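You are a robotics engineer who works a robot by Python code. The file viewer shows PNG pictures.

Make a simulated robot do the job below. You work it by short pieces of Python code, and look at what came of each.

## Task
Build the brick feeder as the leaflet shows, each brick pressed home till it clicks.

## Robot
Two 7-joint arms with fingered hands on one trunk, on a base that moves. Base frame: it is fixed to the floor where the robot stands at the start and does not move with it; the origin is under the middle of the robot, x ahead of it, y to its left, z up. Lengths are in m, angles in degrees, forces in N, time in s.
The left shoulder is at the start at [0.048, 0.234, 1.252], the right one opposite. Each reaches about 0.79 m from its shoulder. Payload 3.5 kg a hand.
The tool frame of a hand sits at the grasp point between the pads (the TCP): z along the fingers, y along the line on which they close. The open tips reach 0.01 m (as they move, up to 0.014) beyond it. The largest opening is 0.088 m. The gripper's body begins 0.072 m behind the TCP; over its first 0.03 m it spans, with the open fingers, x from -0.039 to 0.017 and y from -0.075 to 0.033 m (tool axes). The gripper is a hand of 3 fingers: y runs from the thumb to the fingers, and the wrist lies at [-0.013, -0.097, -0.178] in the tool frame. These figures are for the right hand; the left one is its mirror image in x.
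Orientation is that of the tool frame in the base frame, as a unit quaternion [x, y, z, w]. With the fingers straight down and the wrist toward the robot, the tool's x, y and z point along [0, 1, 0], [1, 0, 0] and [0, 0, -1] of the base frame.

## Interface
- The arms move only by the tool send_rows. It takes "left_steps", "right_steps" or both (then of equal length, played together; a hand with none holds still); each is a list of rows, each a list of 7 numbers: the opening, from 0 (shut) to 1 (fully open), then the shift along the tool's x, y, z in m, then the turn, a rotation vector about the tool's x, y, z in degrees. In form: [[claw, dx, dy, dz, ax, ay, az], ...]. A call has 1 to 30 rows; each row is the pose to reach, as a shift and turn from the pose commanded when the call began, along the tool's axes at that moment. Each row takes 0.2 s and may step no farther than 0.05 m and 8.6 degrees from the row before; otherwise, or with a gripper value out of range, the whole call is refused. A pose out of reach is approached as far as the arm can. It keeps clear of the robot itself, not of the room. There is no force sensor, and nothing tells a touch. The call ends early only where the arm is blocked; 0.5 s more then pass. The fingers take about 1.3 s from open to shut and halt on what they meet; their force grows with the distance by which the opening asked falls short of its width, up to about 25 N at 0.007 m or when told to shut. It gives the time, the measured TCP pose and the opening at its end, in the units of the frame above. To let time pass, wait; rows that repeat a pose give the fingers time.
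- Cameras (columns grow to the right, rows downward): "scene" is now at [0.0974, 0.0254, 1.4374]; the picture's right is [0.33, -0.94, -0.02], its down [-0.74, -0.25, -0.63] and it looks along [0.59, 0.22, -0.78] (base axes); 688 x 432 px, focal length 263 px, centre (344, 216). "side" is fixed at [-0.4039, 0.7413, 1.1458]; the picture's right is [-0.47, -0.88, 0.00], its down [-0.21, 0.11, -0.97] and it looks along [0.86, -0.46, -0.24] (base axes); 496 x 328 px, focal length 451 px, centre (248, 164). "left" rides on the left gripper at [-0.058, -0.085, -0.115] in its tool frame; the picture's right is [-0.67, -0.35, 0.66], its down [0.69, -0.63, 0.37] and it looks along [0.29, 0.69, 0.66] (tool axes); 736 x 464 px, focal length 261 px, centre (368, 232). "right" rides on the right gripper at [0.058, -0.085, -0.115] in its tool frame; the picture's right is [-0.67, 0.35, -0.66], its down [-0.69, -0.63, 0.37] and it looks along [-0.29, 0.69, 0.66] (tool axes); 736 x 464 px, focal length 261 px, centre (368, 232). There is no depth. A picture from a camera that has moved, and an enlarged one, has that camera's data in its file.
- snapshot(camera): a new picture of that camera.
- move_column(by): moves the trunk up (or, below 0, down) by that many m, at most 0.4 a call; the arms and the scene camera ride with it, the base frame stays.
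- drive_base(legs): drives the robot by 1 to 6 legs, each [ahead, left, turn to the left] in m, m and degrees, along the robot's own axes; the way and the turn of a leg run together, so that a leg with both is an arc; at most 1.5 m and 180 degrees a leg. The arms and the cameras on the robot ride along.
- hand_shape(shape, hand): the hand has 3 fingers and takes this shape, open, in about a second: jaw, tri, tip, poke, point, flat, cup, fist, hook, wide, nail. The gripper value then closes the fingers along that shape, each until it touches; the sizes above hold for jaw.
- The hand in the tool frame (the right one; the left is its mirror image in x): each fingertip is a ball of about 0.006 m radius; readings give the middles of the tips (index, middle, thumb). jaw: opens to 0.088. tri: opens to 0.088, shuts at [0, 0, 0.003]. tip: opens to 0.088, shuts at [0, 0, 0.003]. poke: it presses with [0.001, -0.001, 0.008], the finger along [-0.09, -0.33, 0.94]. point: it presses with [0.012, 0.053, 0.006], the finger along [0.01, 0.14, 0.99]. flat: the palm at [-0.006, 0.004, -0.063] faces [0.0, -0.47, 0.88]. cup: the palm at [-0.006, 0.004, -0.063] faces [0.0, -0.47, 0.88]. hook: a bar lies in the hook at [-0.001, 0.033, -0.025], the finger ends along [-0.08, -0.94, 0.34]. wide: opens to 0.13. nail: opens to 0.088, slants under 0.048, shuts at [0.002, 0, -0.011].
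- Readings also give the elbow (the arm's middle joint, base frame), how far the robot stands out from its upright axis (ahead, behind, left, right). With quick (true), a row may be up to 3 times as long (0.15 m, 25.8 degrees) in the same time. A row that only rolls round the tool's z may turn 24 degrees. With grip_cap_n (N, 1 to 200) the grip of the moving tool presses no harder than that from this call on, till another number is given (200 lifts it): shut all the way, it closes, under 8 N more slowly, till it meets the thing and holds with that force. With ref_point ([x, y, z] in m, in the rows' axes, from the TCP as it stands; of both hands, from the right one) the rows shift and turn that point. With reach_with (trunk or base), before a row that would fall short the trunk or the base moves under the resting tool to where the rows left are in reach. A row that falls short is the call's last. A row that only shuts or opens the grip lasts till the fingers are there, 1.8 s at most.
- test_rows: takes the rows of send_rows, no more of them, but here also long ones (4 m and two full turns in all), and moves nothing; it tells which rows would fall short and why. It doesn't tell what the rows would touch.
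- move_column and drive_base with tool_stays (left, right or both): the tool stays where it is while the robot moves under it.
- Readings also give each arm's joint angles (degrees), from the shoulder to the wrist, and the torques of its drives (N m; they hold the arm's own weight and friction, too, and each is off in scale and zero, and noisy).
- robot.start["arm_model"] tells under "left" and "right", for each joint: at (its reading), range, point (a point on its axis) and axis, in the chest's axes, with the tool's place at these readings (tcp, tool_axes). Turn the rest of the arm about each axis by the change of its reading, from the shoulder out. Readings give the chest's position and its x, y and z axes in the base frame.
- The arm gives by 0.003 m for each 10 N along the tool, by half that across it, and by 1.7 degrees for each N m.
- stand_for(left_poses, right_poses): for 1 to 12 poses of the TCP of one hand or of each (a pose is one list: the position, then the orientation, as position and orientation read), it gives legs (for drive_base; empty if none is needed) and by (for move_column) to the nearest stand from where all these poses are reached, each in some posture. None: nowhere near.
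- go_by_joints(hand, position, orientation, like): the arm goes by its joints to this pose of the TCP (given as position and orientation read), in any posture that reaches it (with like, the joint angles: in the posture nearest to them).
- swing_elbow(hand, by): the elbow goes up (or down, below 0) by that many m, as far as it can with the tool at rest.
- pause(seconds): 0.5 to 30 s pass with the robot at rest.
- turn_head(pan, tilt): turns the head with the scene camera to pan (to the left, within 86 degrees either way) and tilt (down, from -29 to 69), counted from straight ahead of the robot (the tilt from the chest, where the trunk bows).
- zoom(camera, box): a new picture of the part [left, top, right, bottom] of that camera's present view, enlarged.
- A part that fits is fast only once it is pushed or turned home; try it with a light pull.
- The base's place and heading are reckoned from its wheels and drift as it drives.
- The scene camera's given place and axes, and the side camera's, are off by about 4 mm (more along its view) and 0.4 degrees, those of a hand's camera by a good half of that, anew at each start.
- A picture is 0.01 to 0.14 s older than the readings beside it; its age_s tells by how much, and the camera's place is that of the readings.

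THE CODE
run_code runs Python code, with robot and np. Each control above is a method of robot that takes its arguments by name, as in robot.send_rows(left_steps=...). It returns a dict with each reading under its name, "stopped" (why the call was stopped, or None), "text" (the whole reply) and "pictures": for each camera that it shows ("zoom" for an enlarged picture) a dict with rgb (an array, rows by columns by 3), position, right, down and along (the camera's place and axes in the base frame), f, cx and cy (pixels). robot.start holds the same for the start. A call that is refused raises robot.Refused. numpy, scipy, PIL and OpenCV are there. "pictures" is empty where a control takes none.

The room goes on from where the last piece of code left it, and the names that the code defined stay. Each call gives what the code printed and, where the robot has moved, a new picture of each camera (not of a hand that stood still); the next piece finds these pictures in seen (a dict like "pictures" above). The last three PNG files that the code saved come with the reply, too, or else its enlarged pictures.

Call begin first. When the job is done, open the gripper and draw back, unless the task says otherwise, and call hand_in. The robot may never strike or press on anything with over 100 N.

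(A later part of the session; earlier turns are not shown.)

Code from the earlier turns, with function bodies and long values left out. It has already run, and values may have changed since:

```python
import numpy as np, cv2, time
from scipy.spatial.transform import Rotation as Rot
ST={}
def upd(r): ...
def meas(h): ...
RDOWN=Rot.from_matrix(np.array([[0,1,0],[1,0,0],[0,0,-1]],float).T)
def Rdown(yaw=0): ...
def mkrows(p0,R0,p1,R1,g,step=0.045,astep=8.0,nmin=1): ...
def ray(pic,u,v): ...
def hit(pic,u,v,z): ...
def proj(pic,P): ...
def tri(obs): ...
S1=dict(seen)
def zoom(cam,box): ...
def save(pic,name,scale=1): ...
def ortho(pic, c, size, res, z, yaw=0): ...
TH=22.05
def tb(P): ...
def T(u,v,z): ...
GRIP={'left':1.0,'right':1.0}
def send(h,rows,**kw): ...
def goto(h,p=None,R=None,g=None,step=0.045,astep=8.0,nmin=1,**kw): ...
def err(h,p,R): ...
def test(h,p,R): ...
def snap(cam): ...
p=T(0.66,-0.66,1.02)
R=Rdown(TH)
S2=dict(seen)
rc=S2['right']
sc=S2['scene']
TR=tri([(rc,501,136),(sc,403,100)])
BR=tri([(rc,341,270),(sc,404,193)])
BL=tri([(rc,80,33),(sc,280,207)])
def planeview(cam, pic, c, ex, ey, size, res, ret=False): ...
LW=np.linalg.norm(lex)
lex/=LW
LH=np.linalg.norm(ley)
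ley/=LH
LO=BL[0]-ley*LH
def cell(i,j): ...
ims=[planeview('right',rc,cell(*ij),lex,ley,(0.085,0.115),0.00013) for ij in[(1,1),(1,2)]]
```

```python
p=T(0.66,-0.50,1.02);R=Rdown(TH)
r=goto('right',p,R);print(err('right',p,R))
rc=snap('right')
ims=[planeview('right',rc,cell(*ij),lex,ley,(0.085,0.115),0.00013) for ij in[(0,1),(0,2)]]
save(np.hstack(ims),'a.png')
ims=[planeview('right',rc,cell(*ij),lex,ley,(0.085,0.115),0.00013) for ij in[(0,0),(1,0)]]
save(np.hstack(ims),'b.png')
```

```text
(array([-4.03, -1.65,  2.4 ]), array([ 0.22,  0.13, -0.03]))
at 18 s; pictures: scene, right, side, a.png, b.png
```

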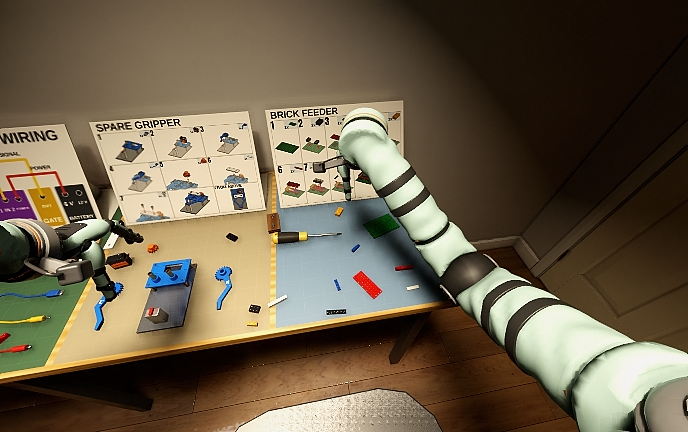

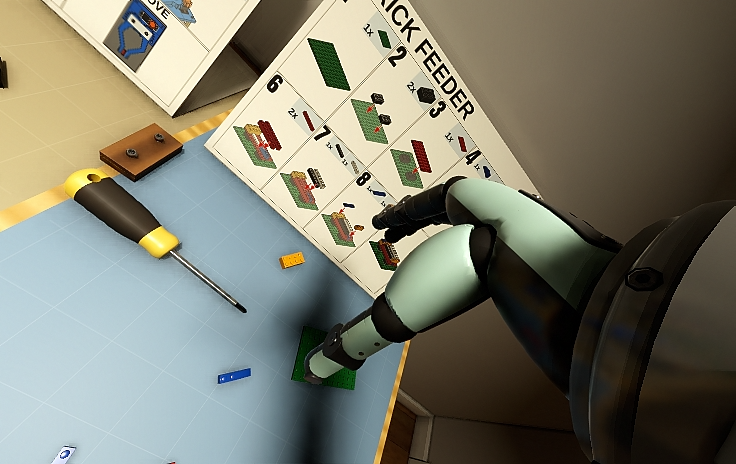

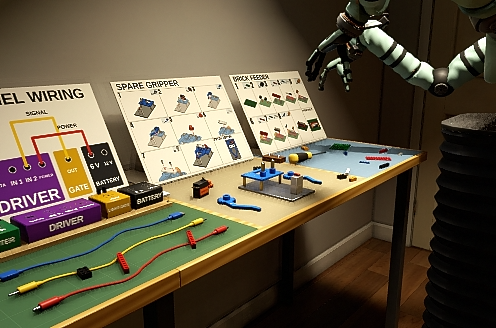

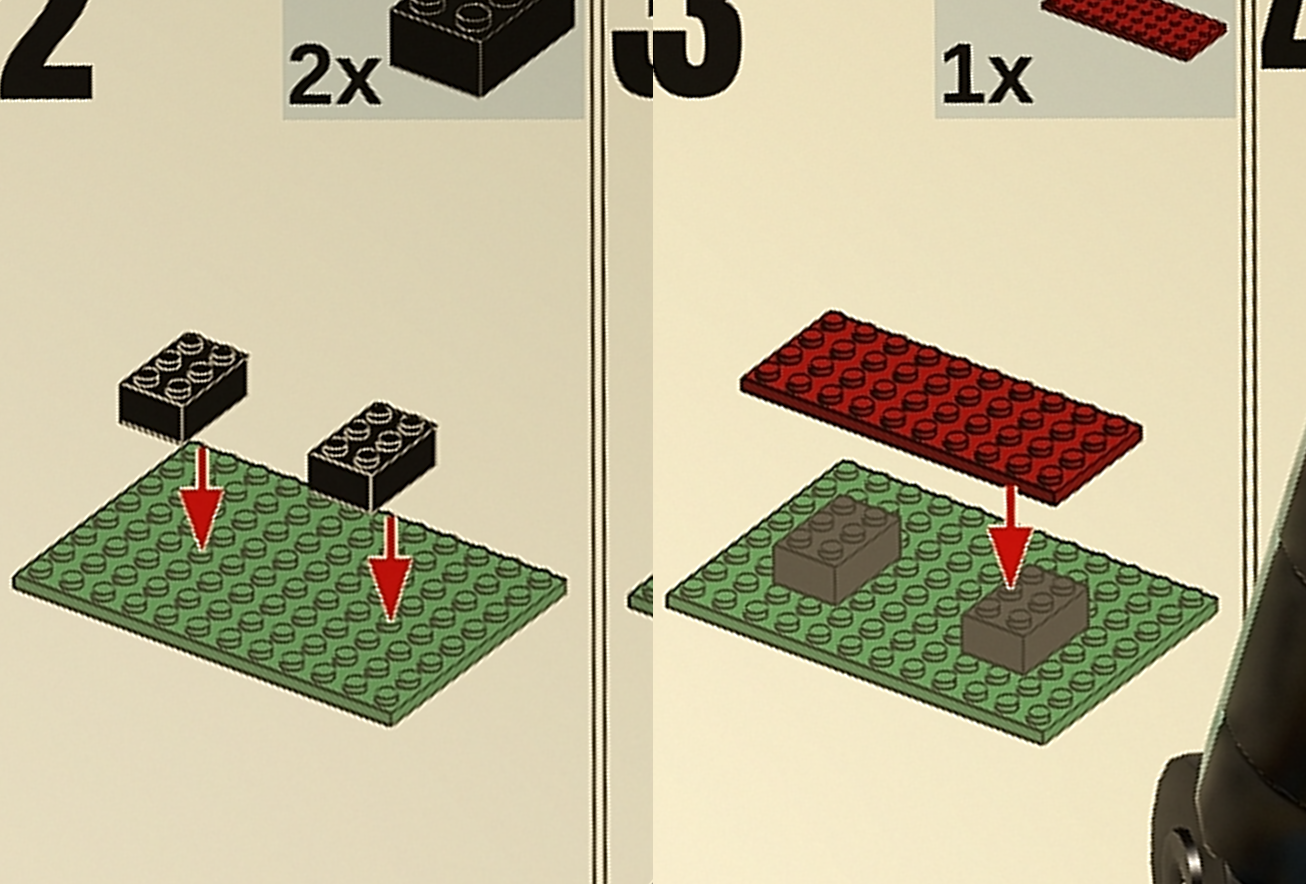

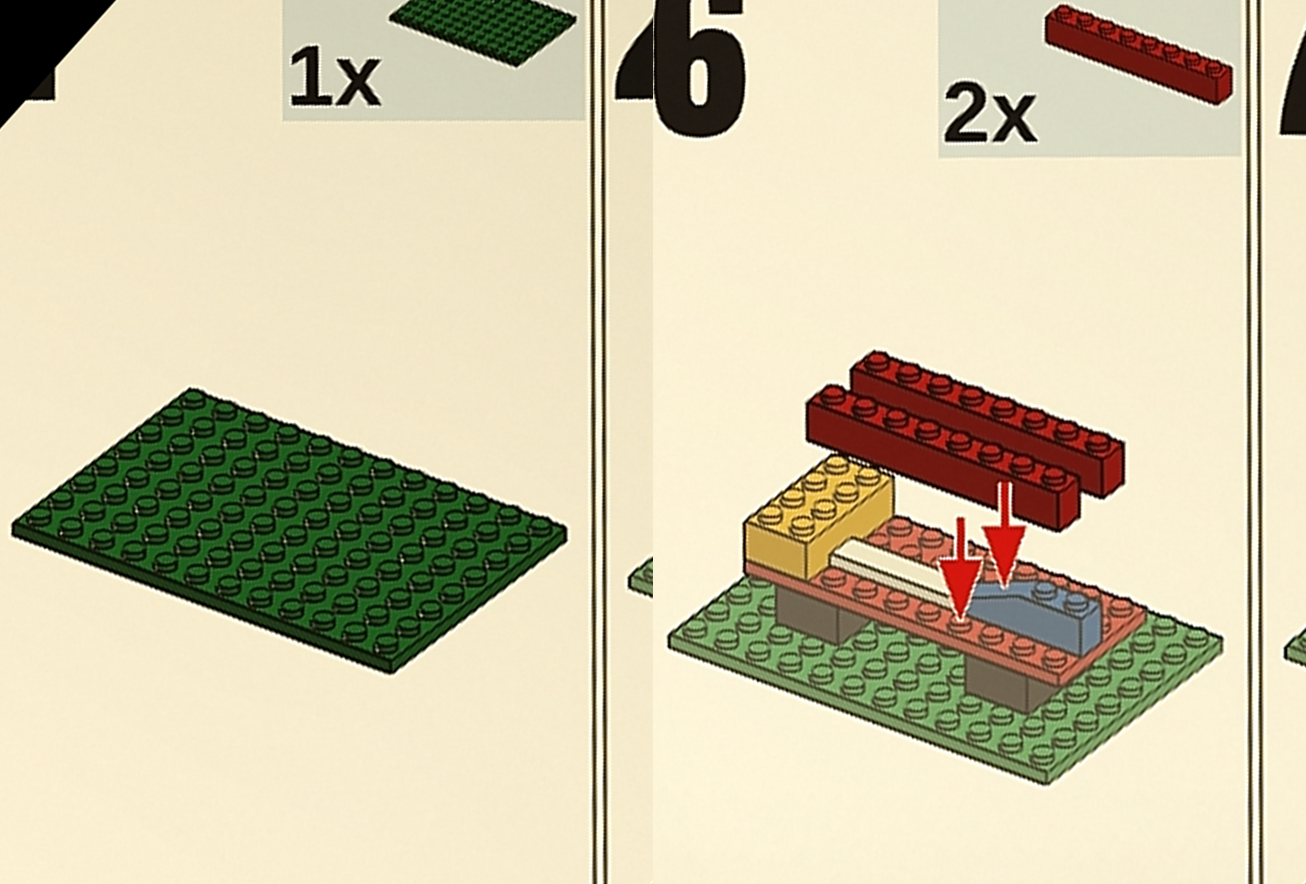

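```python
p=T(0.52,-0.70,0.95);R=Rdown(TH)
r=goto('right',p,R);print(err('right',p,R))
r=upd(robot.turn_head(pan=-8,tilt=55))
sc=snap('scene');rc=snap('right')
EU=T(1,0,0);EV=T(0,1,0)
ZT=0.81
def topview(cam,pic,uv,size,res,z=None,ret=False): return planeview(cam,pic,T(uv[0],uv[1],ZT if z is None else z),-EV,-EU,size,res,ret)
a=topview('scene',sc,(0.53,-0.5),(0.2,0.2),0.0003);b=topview('scene',sc,(0.72,-0.57),(0.2,0.2),0.0003)
save(np.hstack([a,b]),'a.png')
a=topview('scene',sc,(0.5,-0.28),(0.14,0.14),0.00021);b=topview('scene',sc,(0.72,-0.2),(0.14,0.14),0.00021)
save(np.hstack([a,b]),'b.png')
```

```text
(array([-1.06,  0.48, -0.5 ]), array([ 0.13, -0.22,  0.12]))
at 22 s; pictures: scene, right, side, a.png, b.png
```

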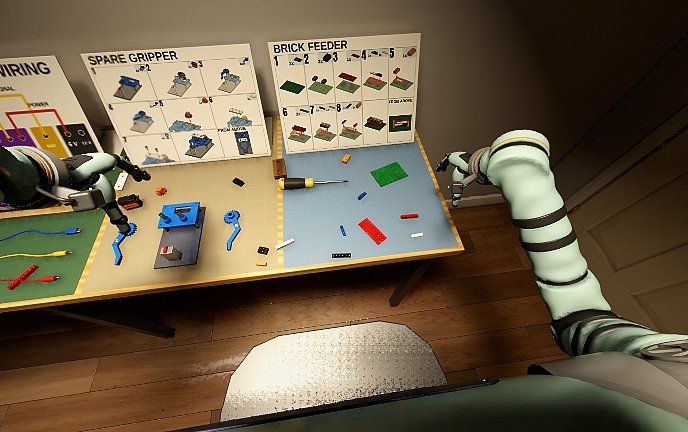

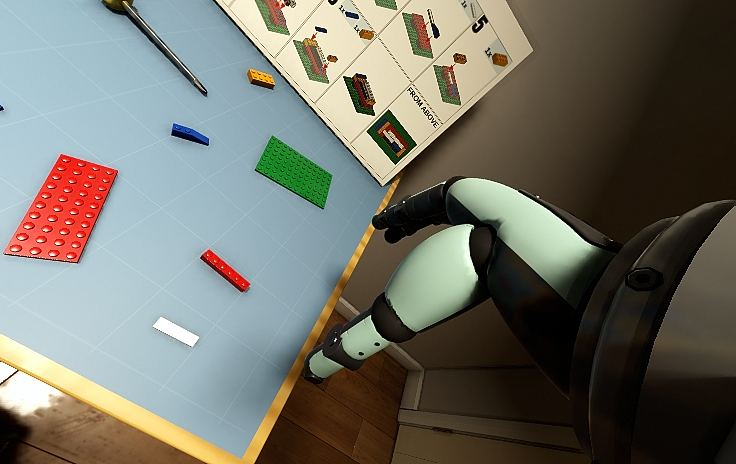

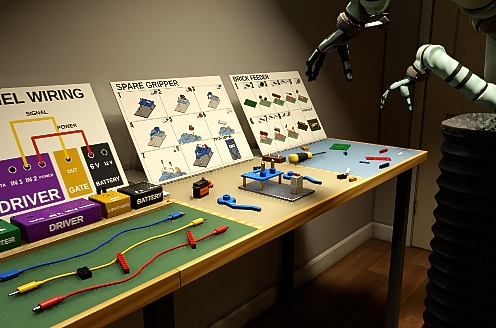

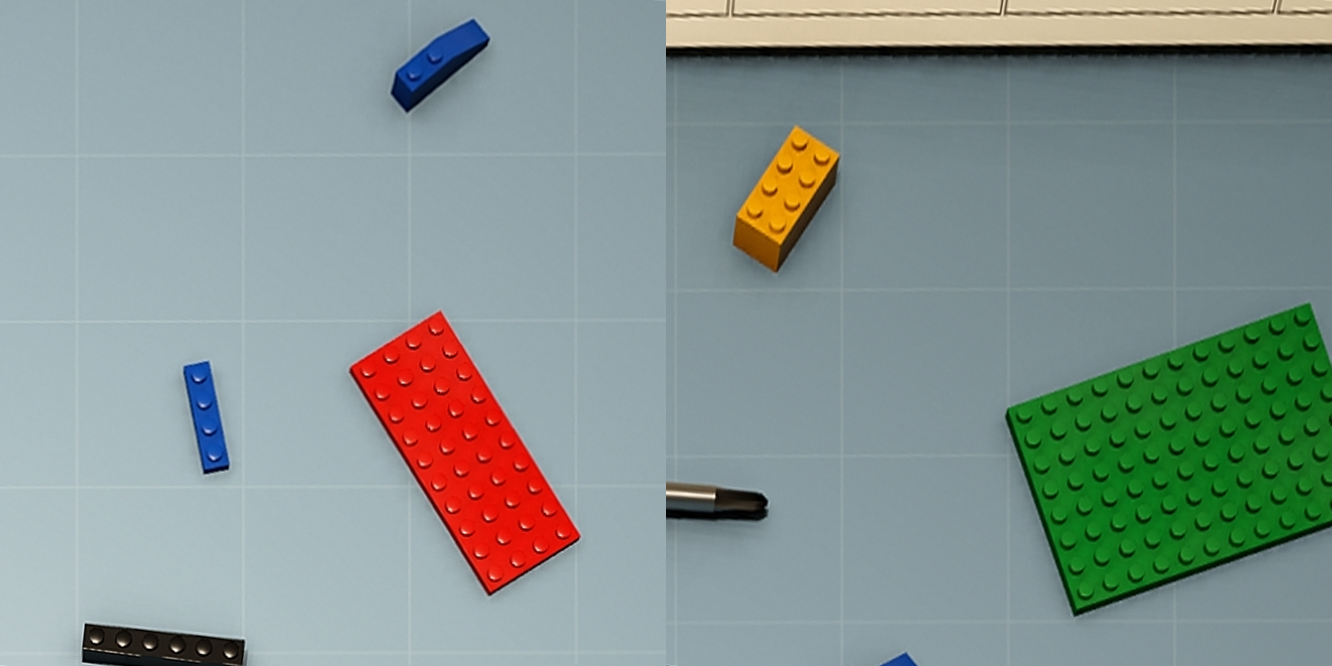

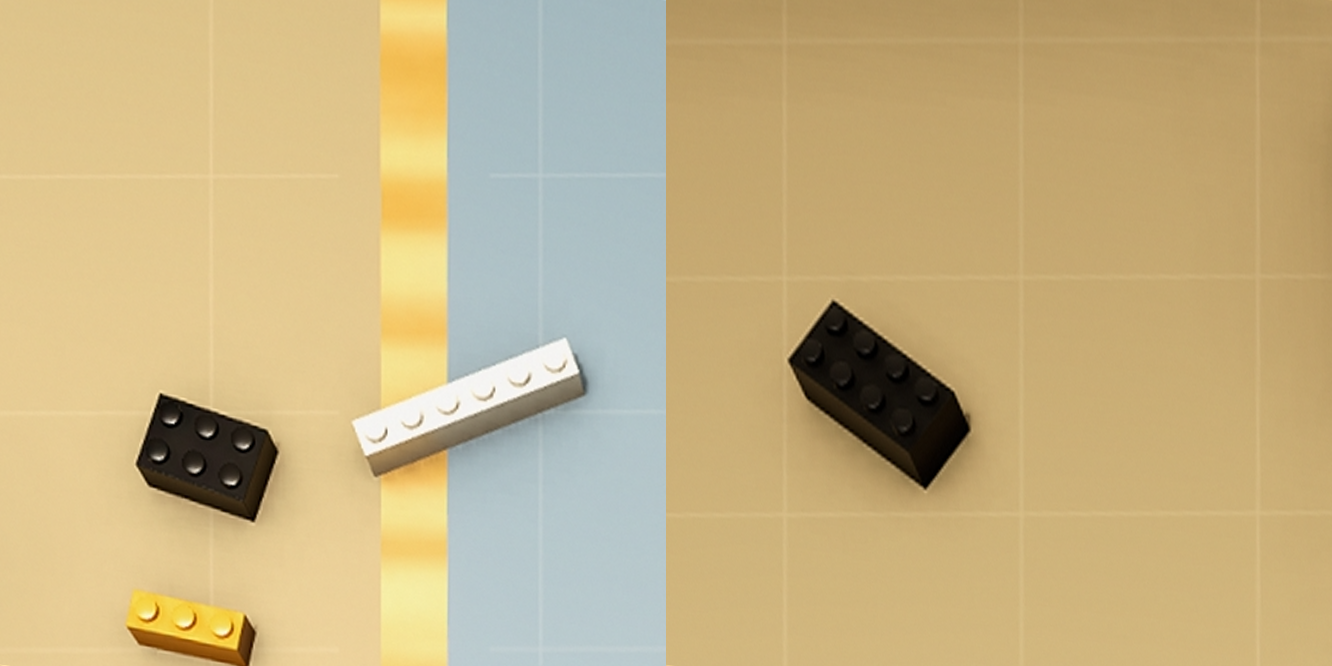

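```python
def Rt(yaw,tilt=0,roll=0):
    # yaw about z (bench axes), tilt: fingers swing forward; roll: about the forward axis
    return Rot.from_euler('z',TH+yaw,degrees=True)*Rot.from_euler('x',roll,degrees=True)*Rot.from_euler('y',-tilt,degrees=True)*RDOWN
p=T(0.56,-0.58,0.93);R=Rt(15)
r=goto('right',p,R);print(err('right',p,R))
pl=T(0.60,-0.42,0.96);Rl=Rt(-70,40)
print(tb(meas('left')[0]))
print(test('left',pl,Rl))
for yw in(-40,-55,-90): print(yw,test('left',pl,Rt(yw,40))[:200])
```

```text
(array([ 0.72, -2.16, -0.4 ]), array([-0.46,  0.36, -0.13]))
[ 0.4552 -0.1233  1.0821]
every row is in reach
left fingertips at the last pose, as now bent (base frame): [[0.737, -0.196, 0.99], [0.748, -0.188, 0.989], [0.689, -0.136, 0.927]]
-40 every row is in reach
left fingertips at the last pose, as now bent (base frame): [[0.75, -0.181, 0.99], [0.755, -0.168, 0.99], [0.679, -0.152, 0.927]]
-55 every row is in reach
left fingertips at the last pose, as now bent (base frame): [[0.744, -0.189, 0.99], [0.753, -0.178, 0.99], [0.683, -0.143, 0.927]]
-90 every row is in reach
left fingertips at the last pose, as now bent (base frame): [[0.724, -0.202, 0.99], [0.738, -0.198, 0.989], [0.7, -0.129, 0.927]]
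at 23 s; pictures: scene, right, side
```

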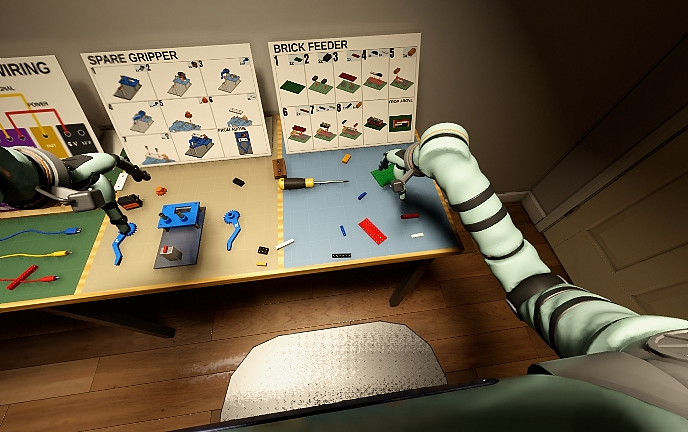

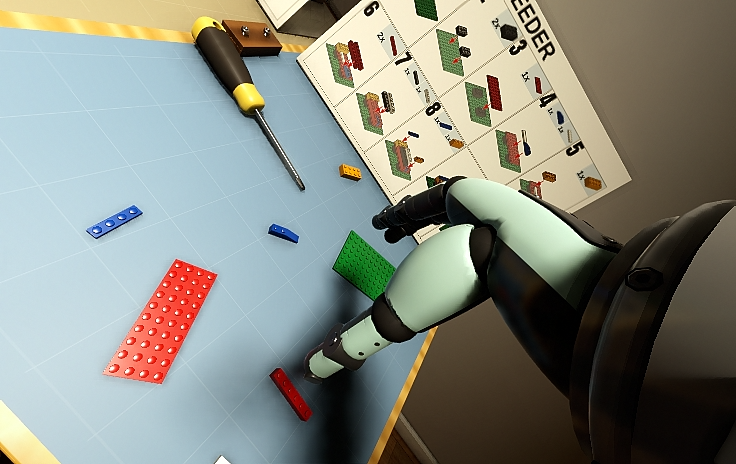

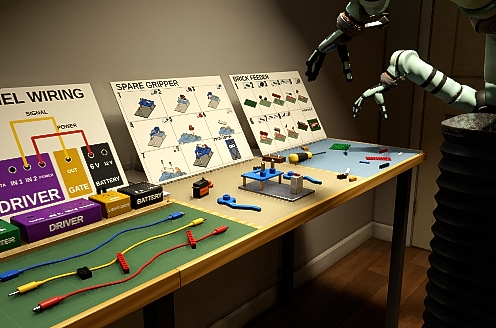

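```python
pl=T(0.63,-0.43,0.97);Rl=Rt(-70,40)
r=goto('left',pl,Rl);print(err('left',pl,Rl),ST['left_joint angles'],ST['left_elbow'])
def lookat(cam,P,size,res,up=(0,0,1),pic=None,ret=False):
    pic=pic or snap(cam)
    d=np.array(P)-pic['position'];d/=np.linalg.norm(d)
    ex=np.cross(d,up);ex/=np.linalg.norm(ex);ey=np.cross(d,ex)
    return planeview(cam,pic,P,ex,ey,size,res,ret)
ims=[];ims2=[]
for sh in['jaw','tip','nail']:
    upd(robot.hand_shape(shape=sh,hand='right'))
    r=send('right',[[0.12,0,0,0,0,0,0]])
    print(sh,ST['right_grip_width'],ST['right_fingertips'])
    p,R=meas('right')
    ims.append(lookat('left',p+[0,0,0.015],(0.06,0.07),0.000135))
    ims2.append(lookat('right',p+[0,0,0.01],(0.06,0.06),0.000135))
save(np.vstack([np.hstack(ims),np.hstack(ims2)]),'a.png')
```

```text
(array([ 1.45, -1.86,  0.1 ]), array([ 0.02,  0.12, -0.31])) [77.0, 38.8, -96.6, 76.1, 35.5, 26.5, 33.2] [0.4012, 0.0908, 1.1908]
jaw 0.0093 [[0.0052, 0.0109, 0.004], [-0.0091, 0.0111, 0.0042], [-0.0005, -0.0126, 0.0023]]
tip 0.0087 [[0.0012, 0.0102, 0.003], [-0.0082, -0.0027, -0.04], [-0.0002, -0.0101, 0.0026]]
nail 0.0112 [[0.0019, 0.0114, -0.0106], [-0.0082, -0.0027, -0.04], [0.0026, -0.012, -0.0115]]
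at 34 s; pictures: scene, right, left, side, a.png
```

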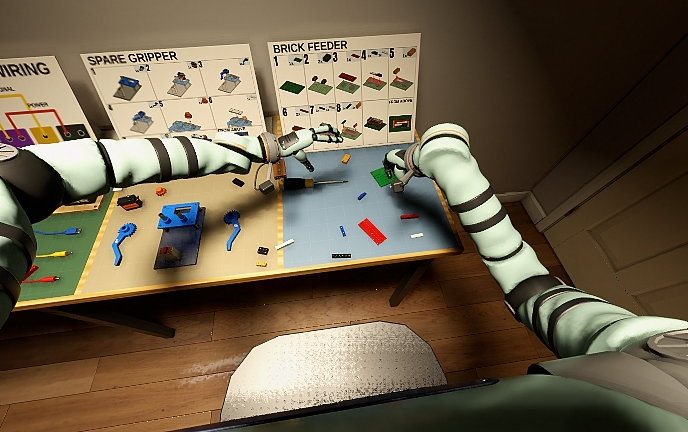

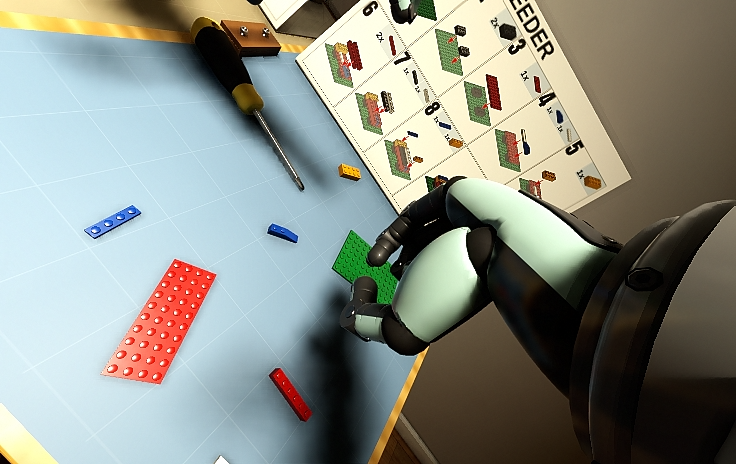

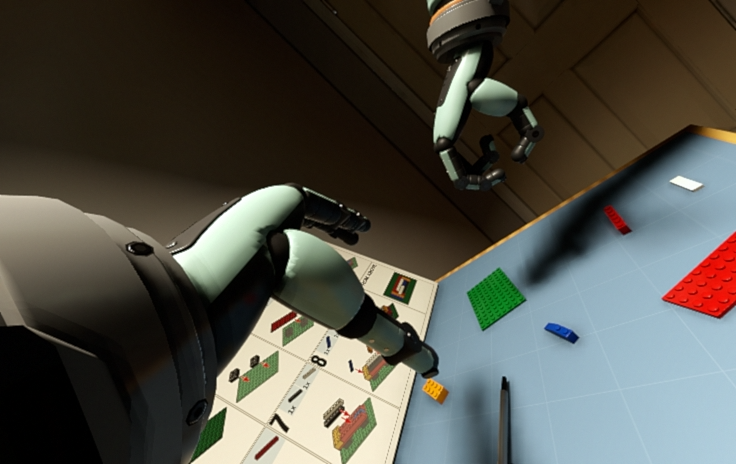

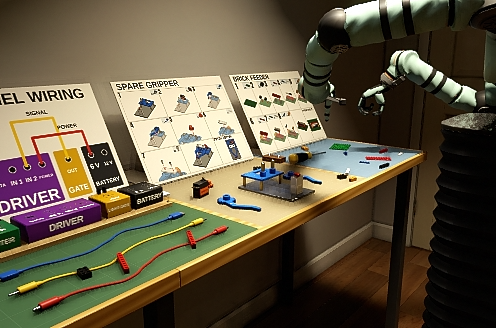

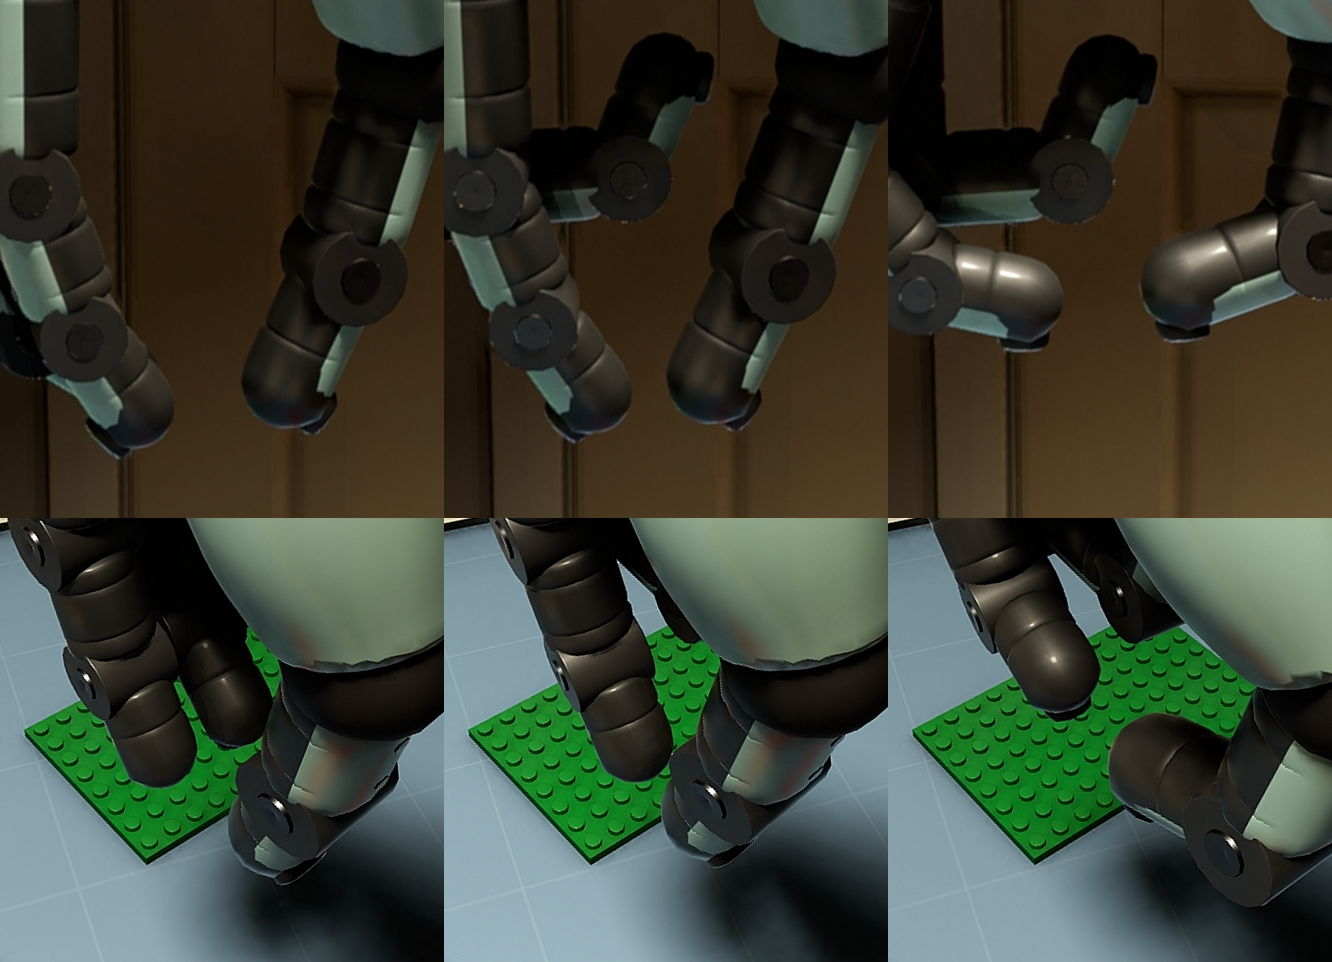

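```python
from scipy.optimize import least_squares
from scipy.ndimage import map_coordinates, gaussian_filter
PI=0.008; SR=0.0024; SH=0.0017; GAP=0.0001
class Part:
    def __init__(s,nx,ny,h,kind='brick',gap=None,sr=None,sh=None):
        s.nx,s.ny,s.h,s.kind=nx,ny,h,kind
        gap=GAP if gap is None else gap; s.sr=sr or SR; s.sh=sh or SH
        a,b=nx*PI/2-gap,ny*PI/2-gap; s.a,s.b=a,b
        prof=[(-a,0),(a,0),(a,h),(-a,h)] if kind!='slope' else [(-a,0),(a,0),(a,h),(SLX,h),(-a,SLH)]
        n=len(prof); s.planes=[]; s.edges=[]
        ns=[]
        for i in range(n):
            (x0,z0),(x1,z1)=prof[i],prof[(i+1)%n]; nn=np.array([z1-z0,0,-(x1-x0)]);nn/=np.linalg.norm(nn);ns.append(nn)
            s.planes.append((nn,nn@[x0,0,z0]))
        s.planes+= [(np.array([0,1.,0]),b),(np.array([0,-1.,0]),b)]
        for i in range(n):
            (x0,z0),(x1,z1)=prof[i],prof[(i+1)%n]
            for sg in(-1,1): s.edges.append((np.array([x0,sg*b,z0]),np.array([x1,sg*b,z1]),ns[i],np.array([0,sg,0.])))
            s.edges.append((np.array([x0,-b,z0]),np.array([x0,b,z0]),ns[i],ns[i-1]))
        s.studs=np.array([[(i-(nx-1)/2)*PI,(j-(ny-1)/2)*PI] for i in range(nx) for j in range(ny) if kind=='brick' or (kind=='slope' and i>=2)]).reshape(-1,2)
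        P=[];Tn=[];N1=[];N2=[];K=[]
        for p0,p1,n1,n2 in s.edges:
            L=np.linalg.norm(p1-p0);m=max(2,int(L/0.0007))
            for t in np.linspace(0.0005/L,1-0.0005/L,m): P.append(p0+t*(p1-p0));Tn.append((p1-p0)/L);N1.append(n1);N2.append(n2);K.append(0)
        m=16 if len(s.studs)<20 else 10
        for c in s.studs:
            for th in np.arange(m)*2*np.pi/m:
                d=np.array([np.cos(th),np.sin(th),0]);t=np.array([-d[1],d[0],0])
                P.append([c[0],c[1],h+s.sh]+d*s.sr);Tn.append(t);N1.append(d);N2.append([0,0,1.]);K.append(1)
                P.append([c[0],c[1],h]+d*s.sr);Tn.append(t);N1.append(d);N2.append(d);K.append(2)
        s.P,s.T,s.N1,s.N2,s.K=map(np.array,(P,Tn,N1,N2,K))
    def occl(s,P,C,eps=0.00015):
        # P,C in the part's frame
        D=C-P;L=np.linalg.norm(D,axis=1);D=D/L[:,None]
        t0=np.full(len(P),eps);t1=L.copy()
        for n,d in s.planes:
            den=D@n;num=(d-0.00005)-P@n
            with np.errstate(divide='ignore',invalid='ignore'): t=num/den
            t1=np.where(den>1e-9,np.minimum(t1,t),t1);t0=np.where(den<-1e-9,np.maximum(t0,t),t0)
            t1=np.where((abs(den)<=1e-9)&(num<0),-1,t1)
        occ=t0<t1
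        if len(s.studs):
            Q=P[:,None,:2]-s.studs[None];A=(D[:,:2]**2).sum(1)[:,None]+1e-12;B=(Q*D[:,None,:2]).sum(2);Cc=(Q**2).sum(2)-(s.sr-0.00005)**2
            disc=B*B-A*Cc;ok=disc>0;sq=np.sqrt(np.maximum(disc,0));ta=(-B-sq)/A;tb_=(-B+sq)/A
            za=((s.h-P[:,2])/D[:,2]);zb=((s.h+s.sh-0.00005-P[:,2])/D[:,2]);lo=np.minimum(za,zb)[:,None];hi=np.maximum(za,zb)[:,None]
            occ|=(ok&(np.maximum(np.maximum(ta,lo),eps)<np.minimum(tb_,hi))).any(1)
        return occ
SLX=0.0;SLH=0.0032
def mkparts():
    global PARTS
    PARTS={'green':Part(12,8,.0032),'k23':Part(3,2,.0096),'red':Part(10,4,.0032),'tile':Part(4,1,.0032,'tile'),'slope':Part(4,1,.0096,'slope'),'o24':Part(4,2,.0096),'r18':Part(8,1,.0096),'b16':Part(6,1,.0096),'b14':Part(4,1,.0032),'o13':Part(3,1,.0096)}
mkparts()
def capocc(P,C,caps):
    occ=np.zeros(len(P),bool);D=C-P;D/=np.linalg.norm(D,axis=1)[:,None]
    for a,b,r in caps:
        for t in np.linspace(0,1,max(1,int(np.linalg.norm(b-a)/0.002)+1)):
            c=a+t*(b-a);q=c-P;al=np.maximum((q*D).sum(1),0);occ|=np.linalg.norm(q-al[:,None]*D,axis=1)<r
    return occ
def visible(part,pose,pic,others=(),caps=()):
    p,R=pose;C=np.array(pic['position']);Cl=R.inv().apply(C-p)
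    V=Cl-part.P;V/=np.linalg.norm(V,axis=1)[:,None]
    d1=(V*part.N1).sum(1);d2=(V*part.N2).sum(1)
    ok=(d1>0.03)|(d2>0.03)
    idx=np.where(ok)[0];W=R.apply(part.P[idx])+p
    uv=proj(pic,W);H,Wd=pic['rgb'].shape[:2]
    k=(uv[:,0]>3)&(uv[:,0]<Wd-4)&(uv[:,1]>3)&(uv[:,1]<H-4);idx=idx[k];W=W[k]
    if len(idx)==0: return idx
    k=~part.occl(part.P[idx],Cl);idx=idx[k];W=W[k]
    for q,(p2,R2) in others:
        if len(idx)==0: return idx
        k=~q.occl(R2.inv().apply(W-p2),R2.inv().apply(C-p2));idx=idx[k];W=W[k]
    if len(caps) and len(idx): idx=idx[~capocc(W,C,caps)]
    return idx
def grad(pic,sig=1.0):
    key='g%.1f'%sig
    if key not in pic:
        im=np.log(np.asarray(pic['rgb']).astype(np.float32)+25)
        im=cv2.GaussianBlur(im,(0,0),sig)
        pic[key]=(cv2.Sobel(im,cv2.CV_32F,1,0,ksize=3)/8,cv2.Sobel(im,cv2.CV_32F,0,1,ksize=3)/8)
    return pic[key]
def samp(im,uv):
    sh=uv.shape[:-1];q=uv.reshape(-1,2).astype(np.float32)-0.5;n=len(q);pad=(-n)%1000
    q=np.vstack([q,np.zeros((pad,2),np.float32)]).reshape(-1,1000,2)
    return cv2.remap(im,q[...,0],q[...,1],cv2.INTER_LINEAR).reshape(-1,3)[:n].reshape(sh+(3,))
def normals(pic,W,Tw):
    uv=proj(pic,W);t=proj(pic,W+Tw*1e-4)-uv;t/=np.linalg.norm(t,axis=1)[:,None]+1e-12
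    return uv,np.stack([-t[:,1],t[:,0]],1)
def resp(pic,uv,n,sig=1.0):
    gx,gy=grad(pic,sig);a=samp(gx,uv);b=samp(gy,uv)
    gn=np.linalg.norm(a*n[...,0:1]+b*n[...,1:2],axis=-1);gt=np.linalg.norm(-a*n[...,1:2]+b*n[...,0:1],axis=-1)
    return np.maximum(gn-0.7*gt,0)
def mmpx(pic,P): return pic['f']/((np.array(P)-pic['position'])@pic['along'])*0.001
def coarse(part,pose,pics,rng=0.005,arng=6,others=(),caps=(),st=0.0005,ast=1.5,axes=None):
    p,R=pose;best=(-1,None);g=np.arange(-rng,rng+1e-9,st)
    ax=np.eye(3)[:2] if axes is None else np.array(axes)
    off=np.array([a*ax[0]+b*ax[1] for a in g for b in g])
    ids=[visible(part,pose,pic,others,caps) for pic in pics]
    for da in np.arange(-arng,arng+1e-9,ast):
        R2=Rot.from_euler('z',da,degrees=True)*R;sc=np.zeros(len(off))
        for pic,idx in zip(pics,ids):
            if len(idx)<5: continue
            if len(idx)>500:
                e=idx[part.K[idx]==0];s_=idx[part.K[idx]>0];idx=np.r_[e[::max(1,len(e)//250)],s_[::max(1,len(s_)//250)]]
            W=R2.apply(part.P[idx])+p;uv,n=normals(pic,W,R2.apply(part.T[idx]))
            uv=proj(pic,W[None]+off[:,None]);sig=max(1.0,round(mmpx(pic,p)*st*1000*0.5,1))
            r=resp(pic,uv,n[None],sig)*sig;sc+=(np.minimum(r,0.15)**0.7*np.where(part.K[idx]==0,1,0.6)).mean(1)
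        i=sc.argmax()
        if sc[i]>best[0]: best=(sc[i],(p+off[i],R2))
    return best[1]
def match(part,pose,pic,rng,others=(),caps=(),thr=0.006):
    p,R=pose;idx=visible(part,pose,pic,others,caps)
    if len(idx)<3: return None
    W=R.apply(part.P[idx])+p;uv,n=normals(pic,W,R.apply(part.T[idx]));k=mmpx(pic,p)
    m=max(2.0,rng*1000*k);s=np.arange(-np.ceil(m)-1,np.ceil(m)+1.01,0.5)
    r=resp(pic,uv[:,None]+s[None,:,None]*n[:,None],n[:,None])
    pk=(r[:,1:-1]>=r[:,:-2])&(r[:,1:-1]>r[:,2:]);sc=r[:,1:-1]*pk*np.exp(-0.5*(s[1:-1]/m)**2*1.5)
    j=sc.argmax(1)+1;i=np.arange(len(j));v=r[i,j];ok=(sc.max(1)>0)&(v>thr)
    jl=np.clip(j-2,0,len(s)-1);jr=np.clip(j+2,0,len(s)-1)
    den=r[i,jl]-2*v+r[i,jr];d=s[j]+np.clip(0.5*(r[i,jl]-r[i,jr])/np.where(abs(den)<1e-9,-1,den),-.5,.5)
    w=np.minimum(v/0.04,1)*np.where(part.K[idx]==0,1,0.6)
    return dict(idx=idx[ok],uv=(uv+d[:,None]*n)[ok],n=n[ok],w=w[ok],pic=pic,k=k,tot=len(idx))
def mres(part,pose,m,pic=None):
    p,R=pose;return ((proj(pic or m['pic'],R.apply(part.P[m['idx']])+p)-m['uv'])*m['n']).sum(1)
def fit(part,pose,pics,dof='xya',others=(),caps=(),rngs=(0.0009,0.0006,0.0004,0.0003),prior=None,verbose=False,frame=None):
    di=['xyzrpa'.index(c) for c in dof];p0,R0=pose;F=frame or Rot.identity();x=np.zeros(6)
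    def mk(x): return p0+F.apply(x[:3]*0.001),Rot.from_rotvec(F.apply(x[3:]),degrees=True)*R0
    for rg in rngs:
        ms=[m for m in(match(part,mk(x),pic,rg,others,caps) for pic in pics) if m is not None and len(m['idx'])>2]
        for it in range(4):
            rw=[m['w']/np.sqrt(1+(mres(part,mk(x),m)/max(0.6,rg*1000*m['k']*0.3))**2) if it else m['w'] for m in ms]
            def f(y):
                z=x.copy();z[di]=y;ps=mk(z);o=[mres(part,ps,m)*w for m,w in zip(ms,rw)]
                if prior is not None: o.append(y/np.array(prior)*3)
                return np.concatenate(o)
            y=x[di];f0=f(y);J=np.stack([(f(y+e*0.01)-f0)/0.01 for e in np.eye(len(di))],1)
            x[di]=y-np.linalg.solve(J.T@J+1e-6*np.eye(len(di)),J.T@f0)
    ps=mk(x);info=[(len(m['idx']),m['tot'],round(float(np.median(abs(mres(part,ps,m)))/m['k']),3)) for m in ms]
    if verbose: print('fit',np.round(x,2),info,'sd',np.round(np.sqrt(np.diag(np.linalg.inv(J.T@J+1e-6*np.eye(len(di)))))*2,2))
    fit.ms=ms
    return ps
def overlay(pic,items,caps=(),gamma=0.7,scale=1.0):
    im=(255*(np.asarray(pic['rgb'])/255.)**gamma).astype(np.uint8)
    if scale!=1: im=cv2.resize(im,None,fx=scale,fy=scale,interpolation=cv2.INTER_CUBIC)
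    im=np.ascontiguousarray(im)
    for i,(q,ps) in enumerate(items):
        idx=visible(q,ps,pic,[it for j,it in enumerate(items) if j!=i],caps)
        if len(idx)==0: continue
        uv=proj(pic,ps[1].apply(q.P[idx])+ps[0])*scale-0.5
        for u,v in uv: cv2.circle(im,(int(u*16),int(v*16)),10,[(255,0,255),(0,255,255),(255,255,0)][i%3],-1,cv2.LINE_AA,4)
    return im
def zat(cam,pic,P,rad):
    uv=proj(pic,P);H,W=pic['rgb'].shape[:2]
    pts=proj(pic,np.array(P)+rad*np.array([[1,0,0],[-1,0,0],[0,1,0],[0,-1,0],[.7,.7,0],[.7,-.7,0],[-.7,.7,0],[-.7,-.7,0]]))
    hw=max(abs(pts-uv)[:,0].max(),abs(pts-uv)[:,1].max()*W/H,W/12);hh=hw*H/W
    hw=min(hw,W/2);hh=min(hh,H/2)
    c=np.clip(uv,[hw,hh],[W-hw,H-hh])
    return zoom(cam,[c[0]-hw,c[1]-hh,c[0]+hw,c[1]+hh])
def RZ(a): return Rot.from_euler('z',TH+a,degrees=True)
def show(ps):
    e=(RZ(0).inv()*ps[1]).as_euler('ZYX',degrees=True);return 'uvz %s yaw %.2f pitch %.2f roll %.2f'%(np.round(tb(ps[0])*1000,2),*e)
upd(robot.hand_shape(shape='jaw',hand='right'));GRIP['right']=1.0
r=goto('right',T(0.66,-0.72,0.89),Rt(10),1.0)
rc=snap('right');lc=snap('left');sc=snap('scene')
G0=(T(0.72-(459-333)*0.0003,-0.57-(1193-999)*0.0003,ZT-0.003),RZ(-71))
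zs=[zat(c,p_,G0[0],0.06) for c,p_ in(('right',rc),('left',lc),('scene',sc))]
print({k:v for k,v in zs[0].items() if k!='rgb'})
t=time.time()
ims=[]
for z in zs:
    g=coarse(PARTS['green'],G0,[z],rng=0.012,arng=3,st=0.001);g=fit(PARTS['green'],g,[z],'xyzrpa',verbose=True);print(show(g))
    ims.append(overlay(z,[(PARTS['green'],g)]))
print(time.time()-t)
save(np.hstack(ims[:2]),'a.png')
```

```text
{'position': array([ 0.7811, -0.4179,  1.0041]), 'right': array([ 0.6536, -0.383 ,  0.6527]), 'down': array([-0.1673, -0.9143, -0.3689]), 'along': array([ 0.7381,  0.132 , -0.6617]), 'f': 856.5, 'cx': 810.8, 'cy': 338.6, 'age_s': 0.077}
fit [ 1.52  2.03 -3.71 -0.21 -0.05 -0.77] [(1992, 2014, 0.115)] sd [0.07 0.09 0.15 0.13 0.12 0.08]
uvz [ 690.5  -625.06  803.29] yaw -70.27 pitch -0.19 roll -0.10
fit [ 11.72 -11.13  -9.31  -0.99  -0.91   0.09] [(1610, 2059, 0.21)] sd [0.33 0.32 0.27 0.1  0.11 0.07]
uvz [ 692.09 -632.35  797.69] yaw -70.91 pitch -1.35 roll 0.03
fit [ 1.56  0.18 -0.96 -0.26 -0.17  0.06] [(2072, 2115, 0.167)] sd [1.12 0.06 1.27 0.16 0.24 0.13]
uvz [ 683.71 -628.62  806.04] yaw -70.94 pitch -0.31 roll -0.05
3.7685699462890625
at 36 s; pictures: scene, right, side, a.png
```

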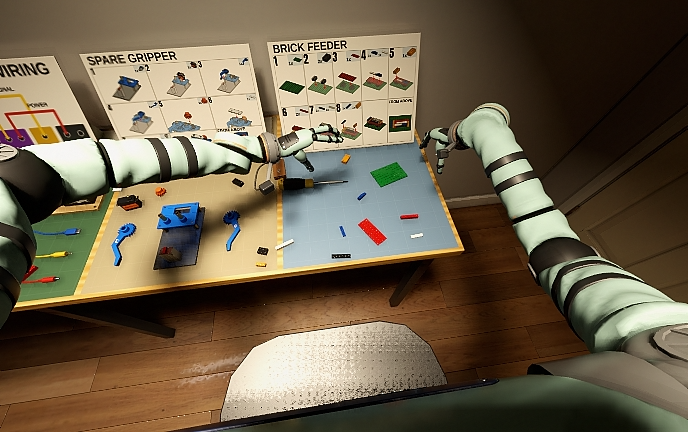

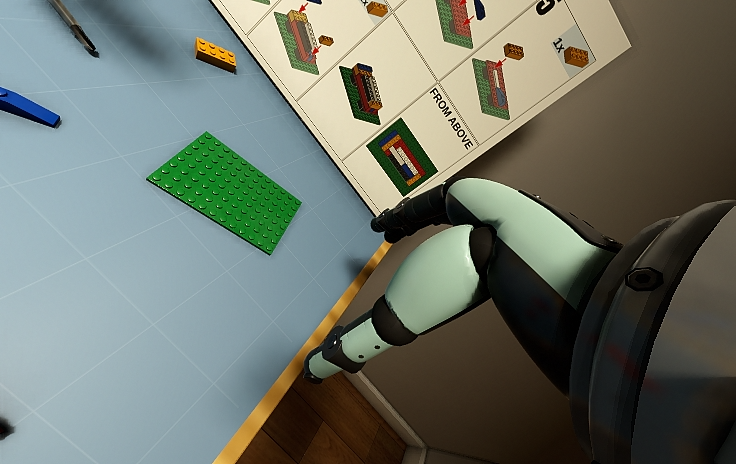

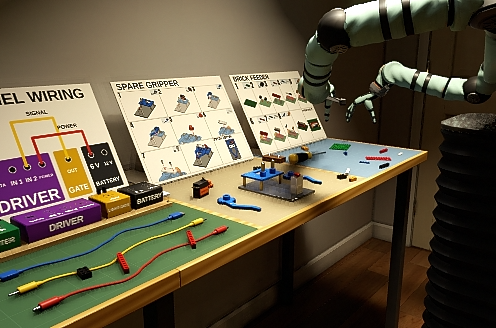

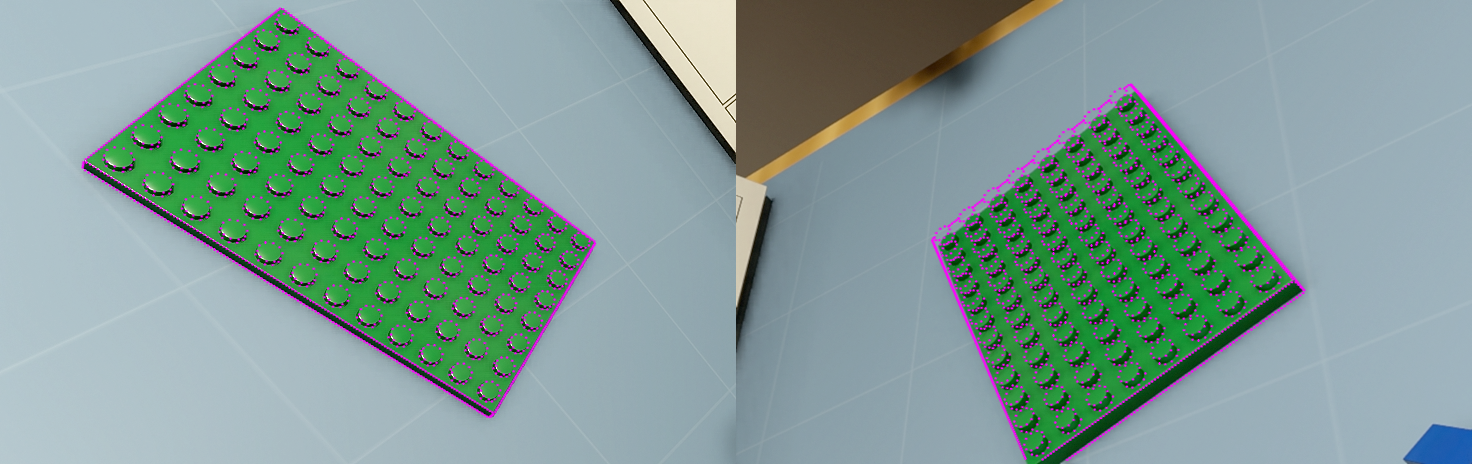

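```python
G=fit(PARTS['green'],(T(.6905,-.62506,.80329),RZ(-70.27)),[zs[0]],'xyzrpa',verbose=True);print(show(G))
c=G[0]+G[1].apply([-0.036,-0.022,0.003])
z=zat('right',rc,c,0.01)
a=overlay(z,[(PARTS['green'],G)],scale=2,gamma=0.8)
save(a,'a.png')
save(z,'b.png',2)
```

```text
fit [ 0.01  0.02 -0.03 -0.21 -0.07 -0.01] [(1992, 2014, 0.115)] sd [0.07 0.09 0.15 0.13 0.12 0.08]
uvz [ 690.52 -625.04  803.26] yaw -70.28 pitch -0.20 roll -0.09
at 36 s; pictures: a.png, b.png
```

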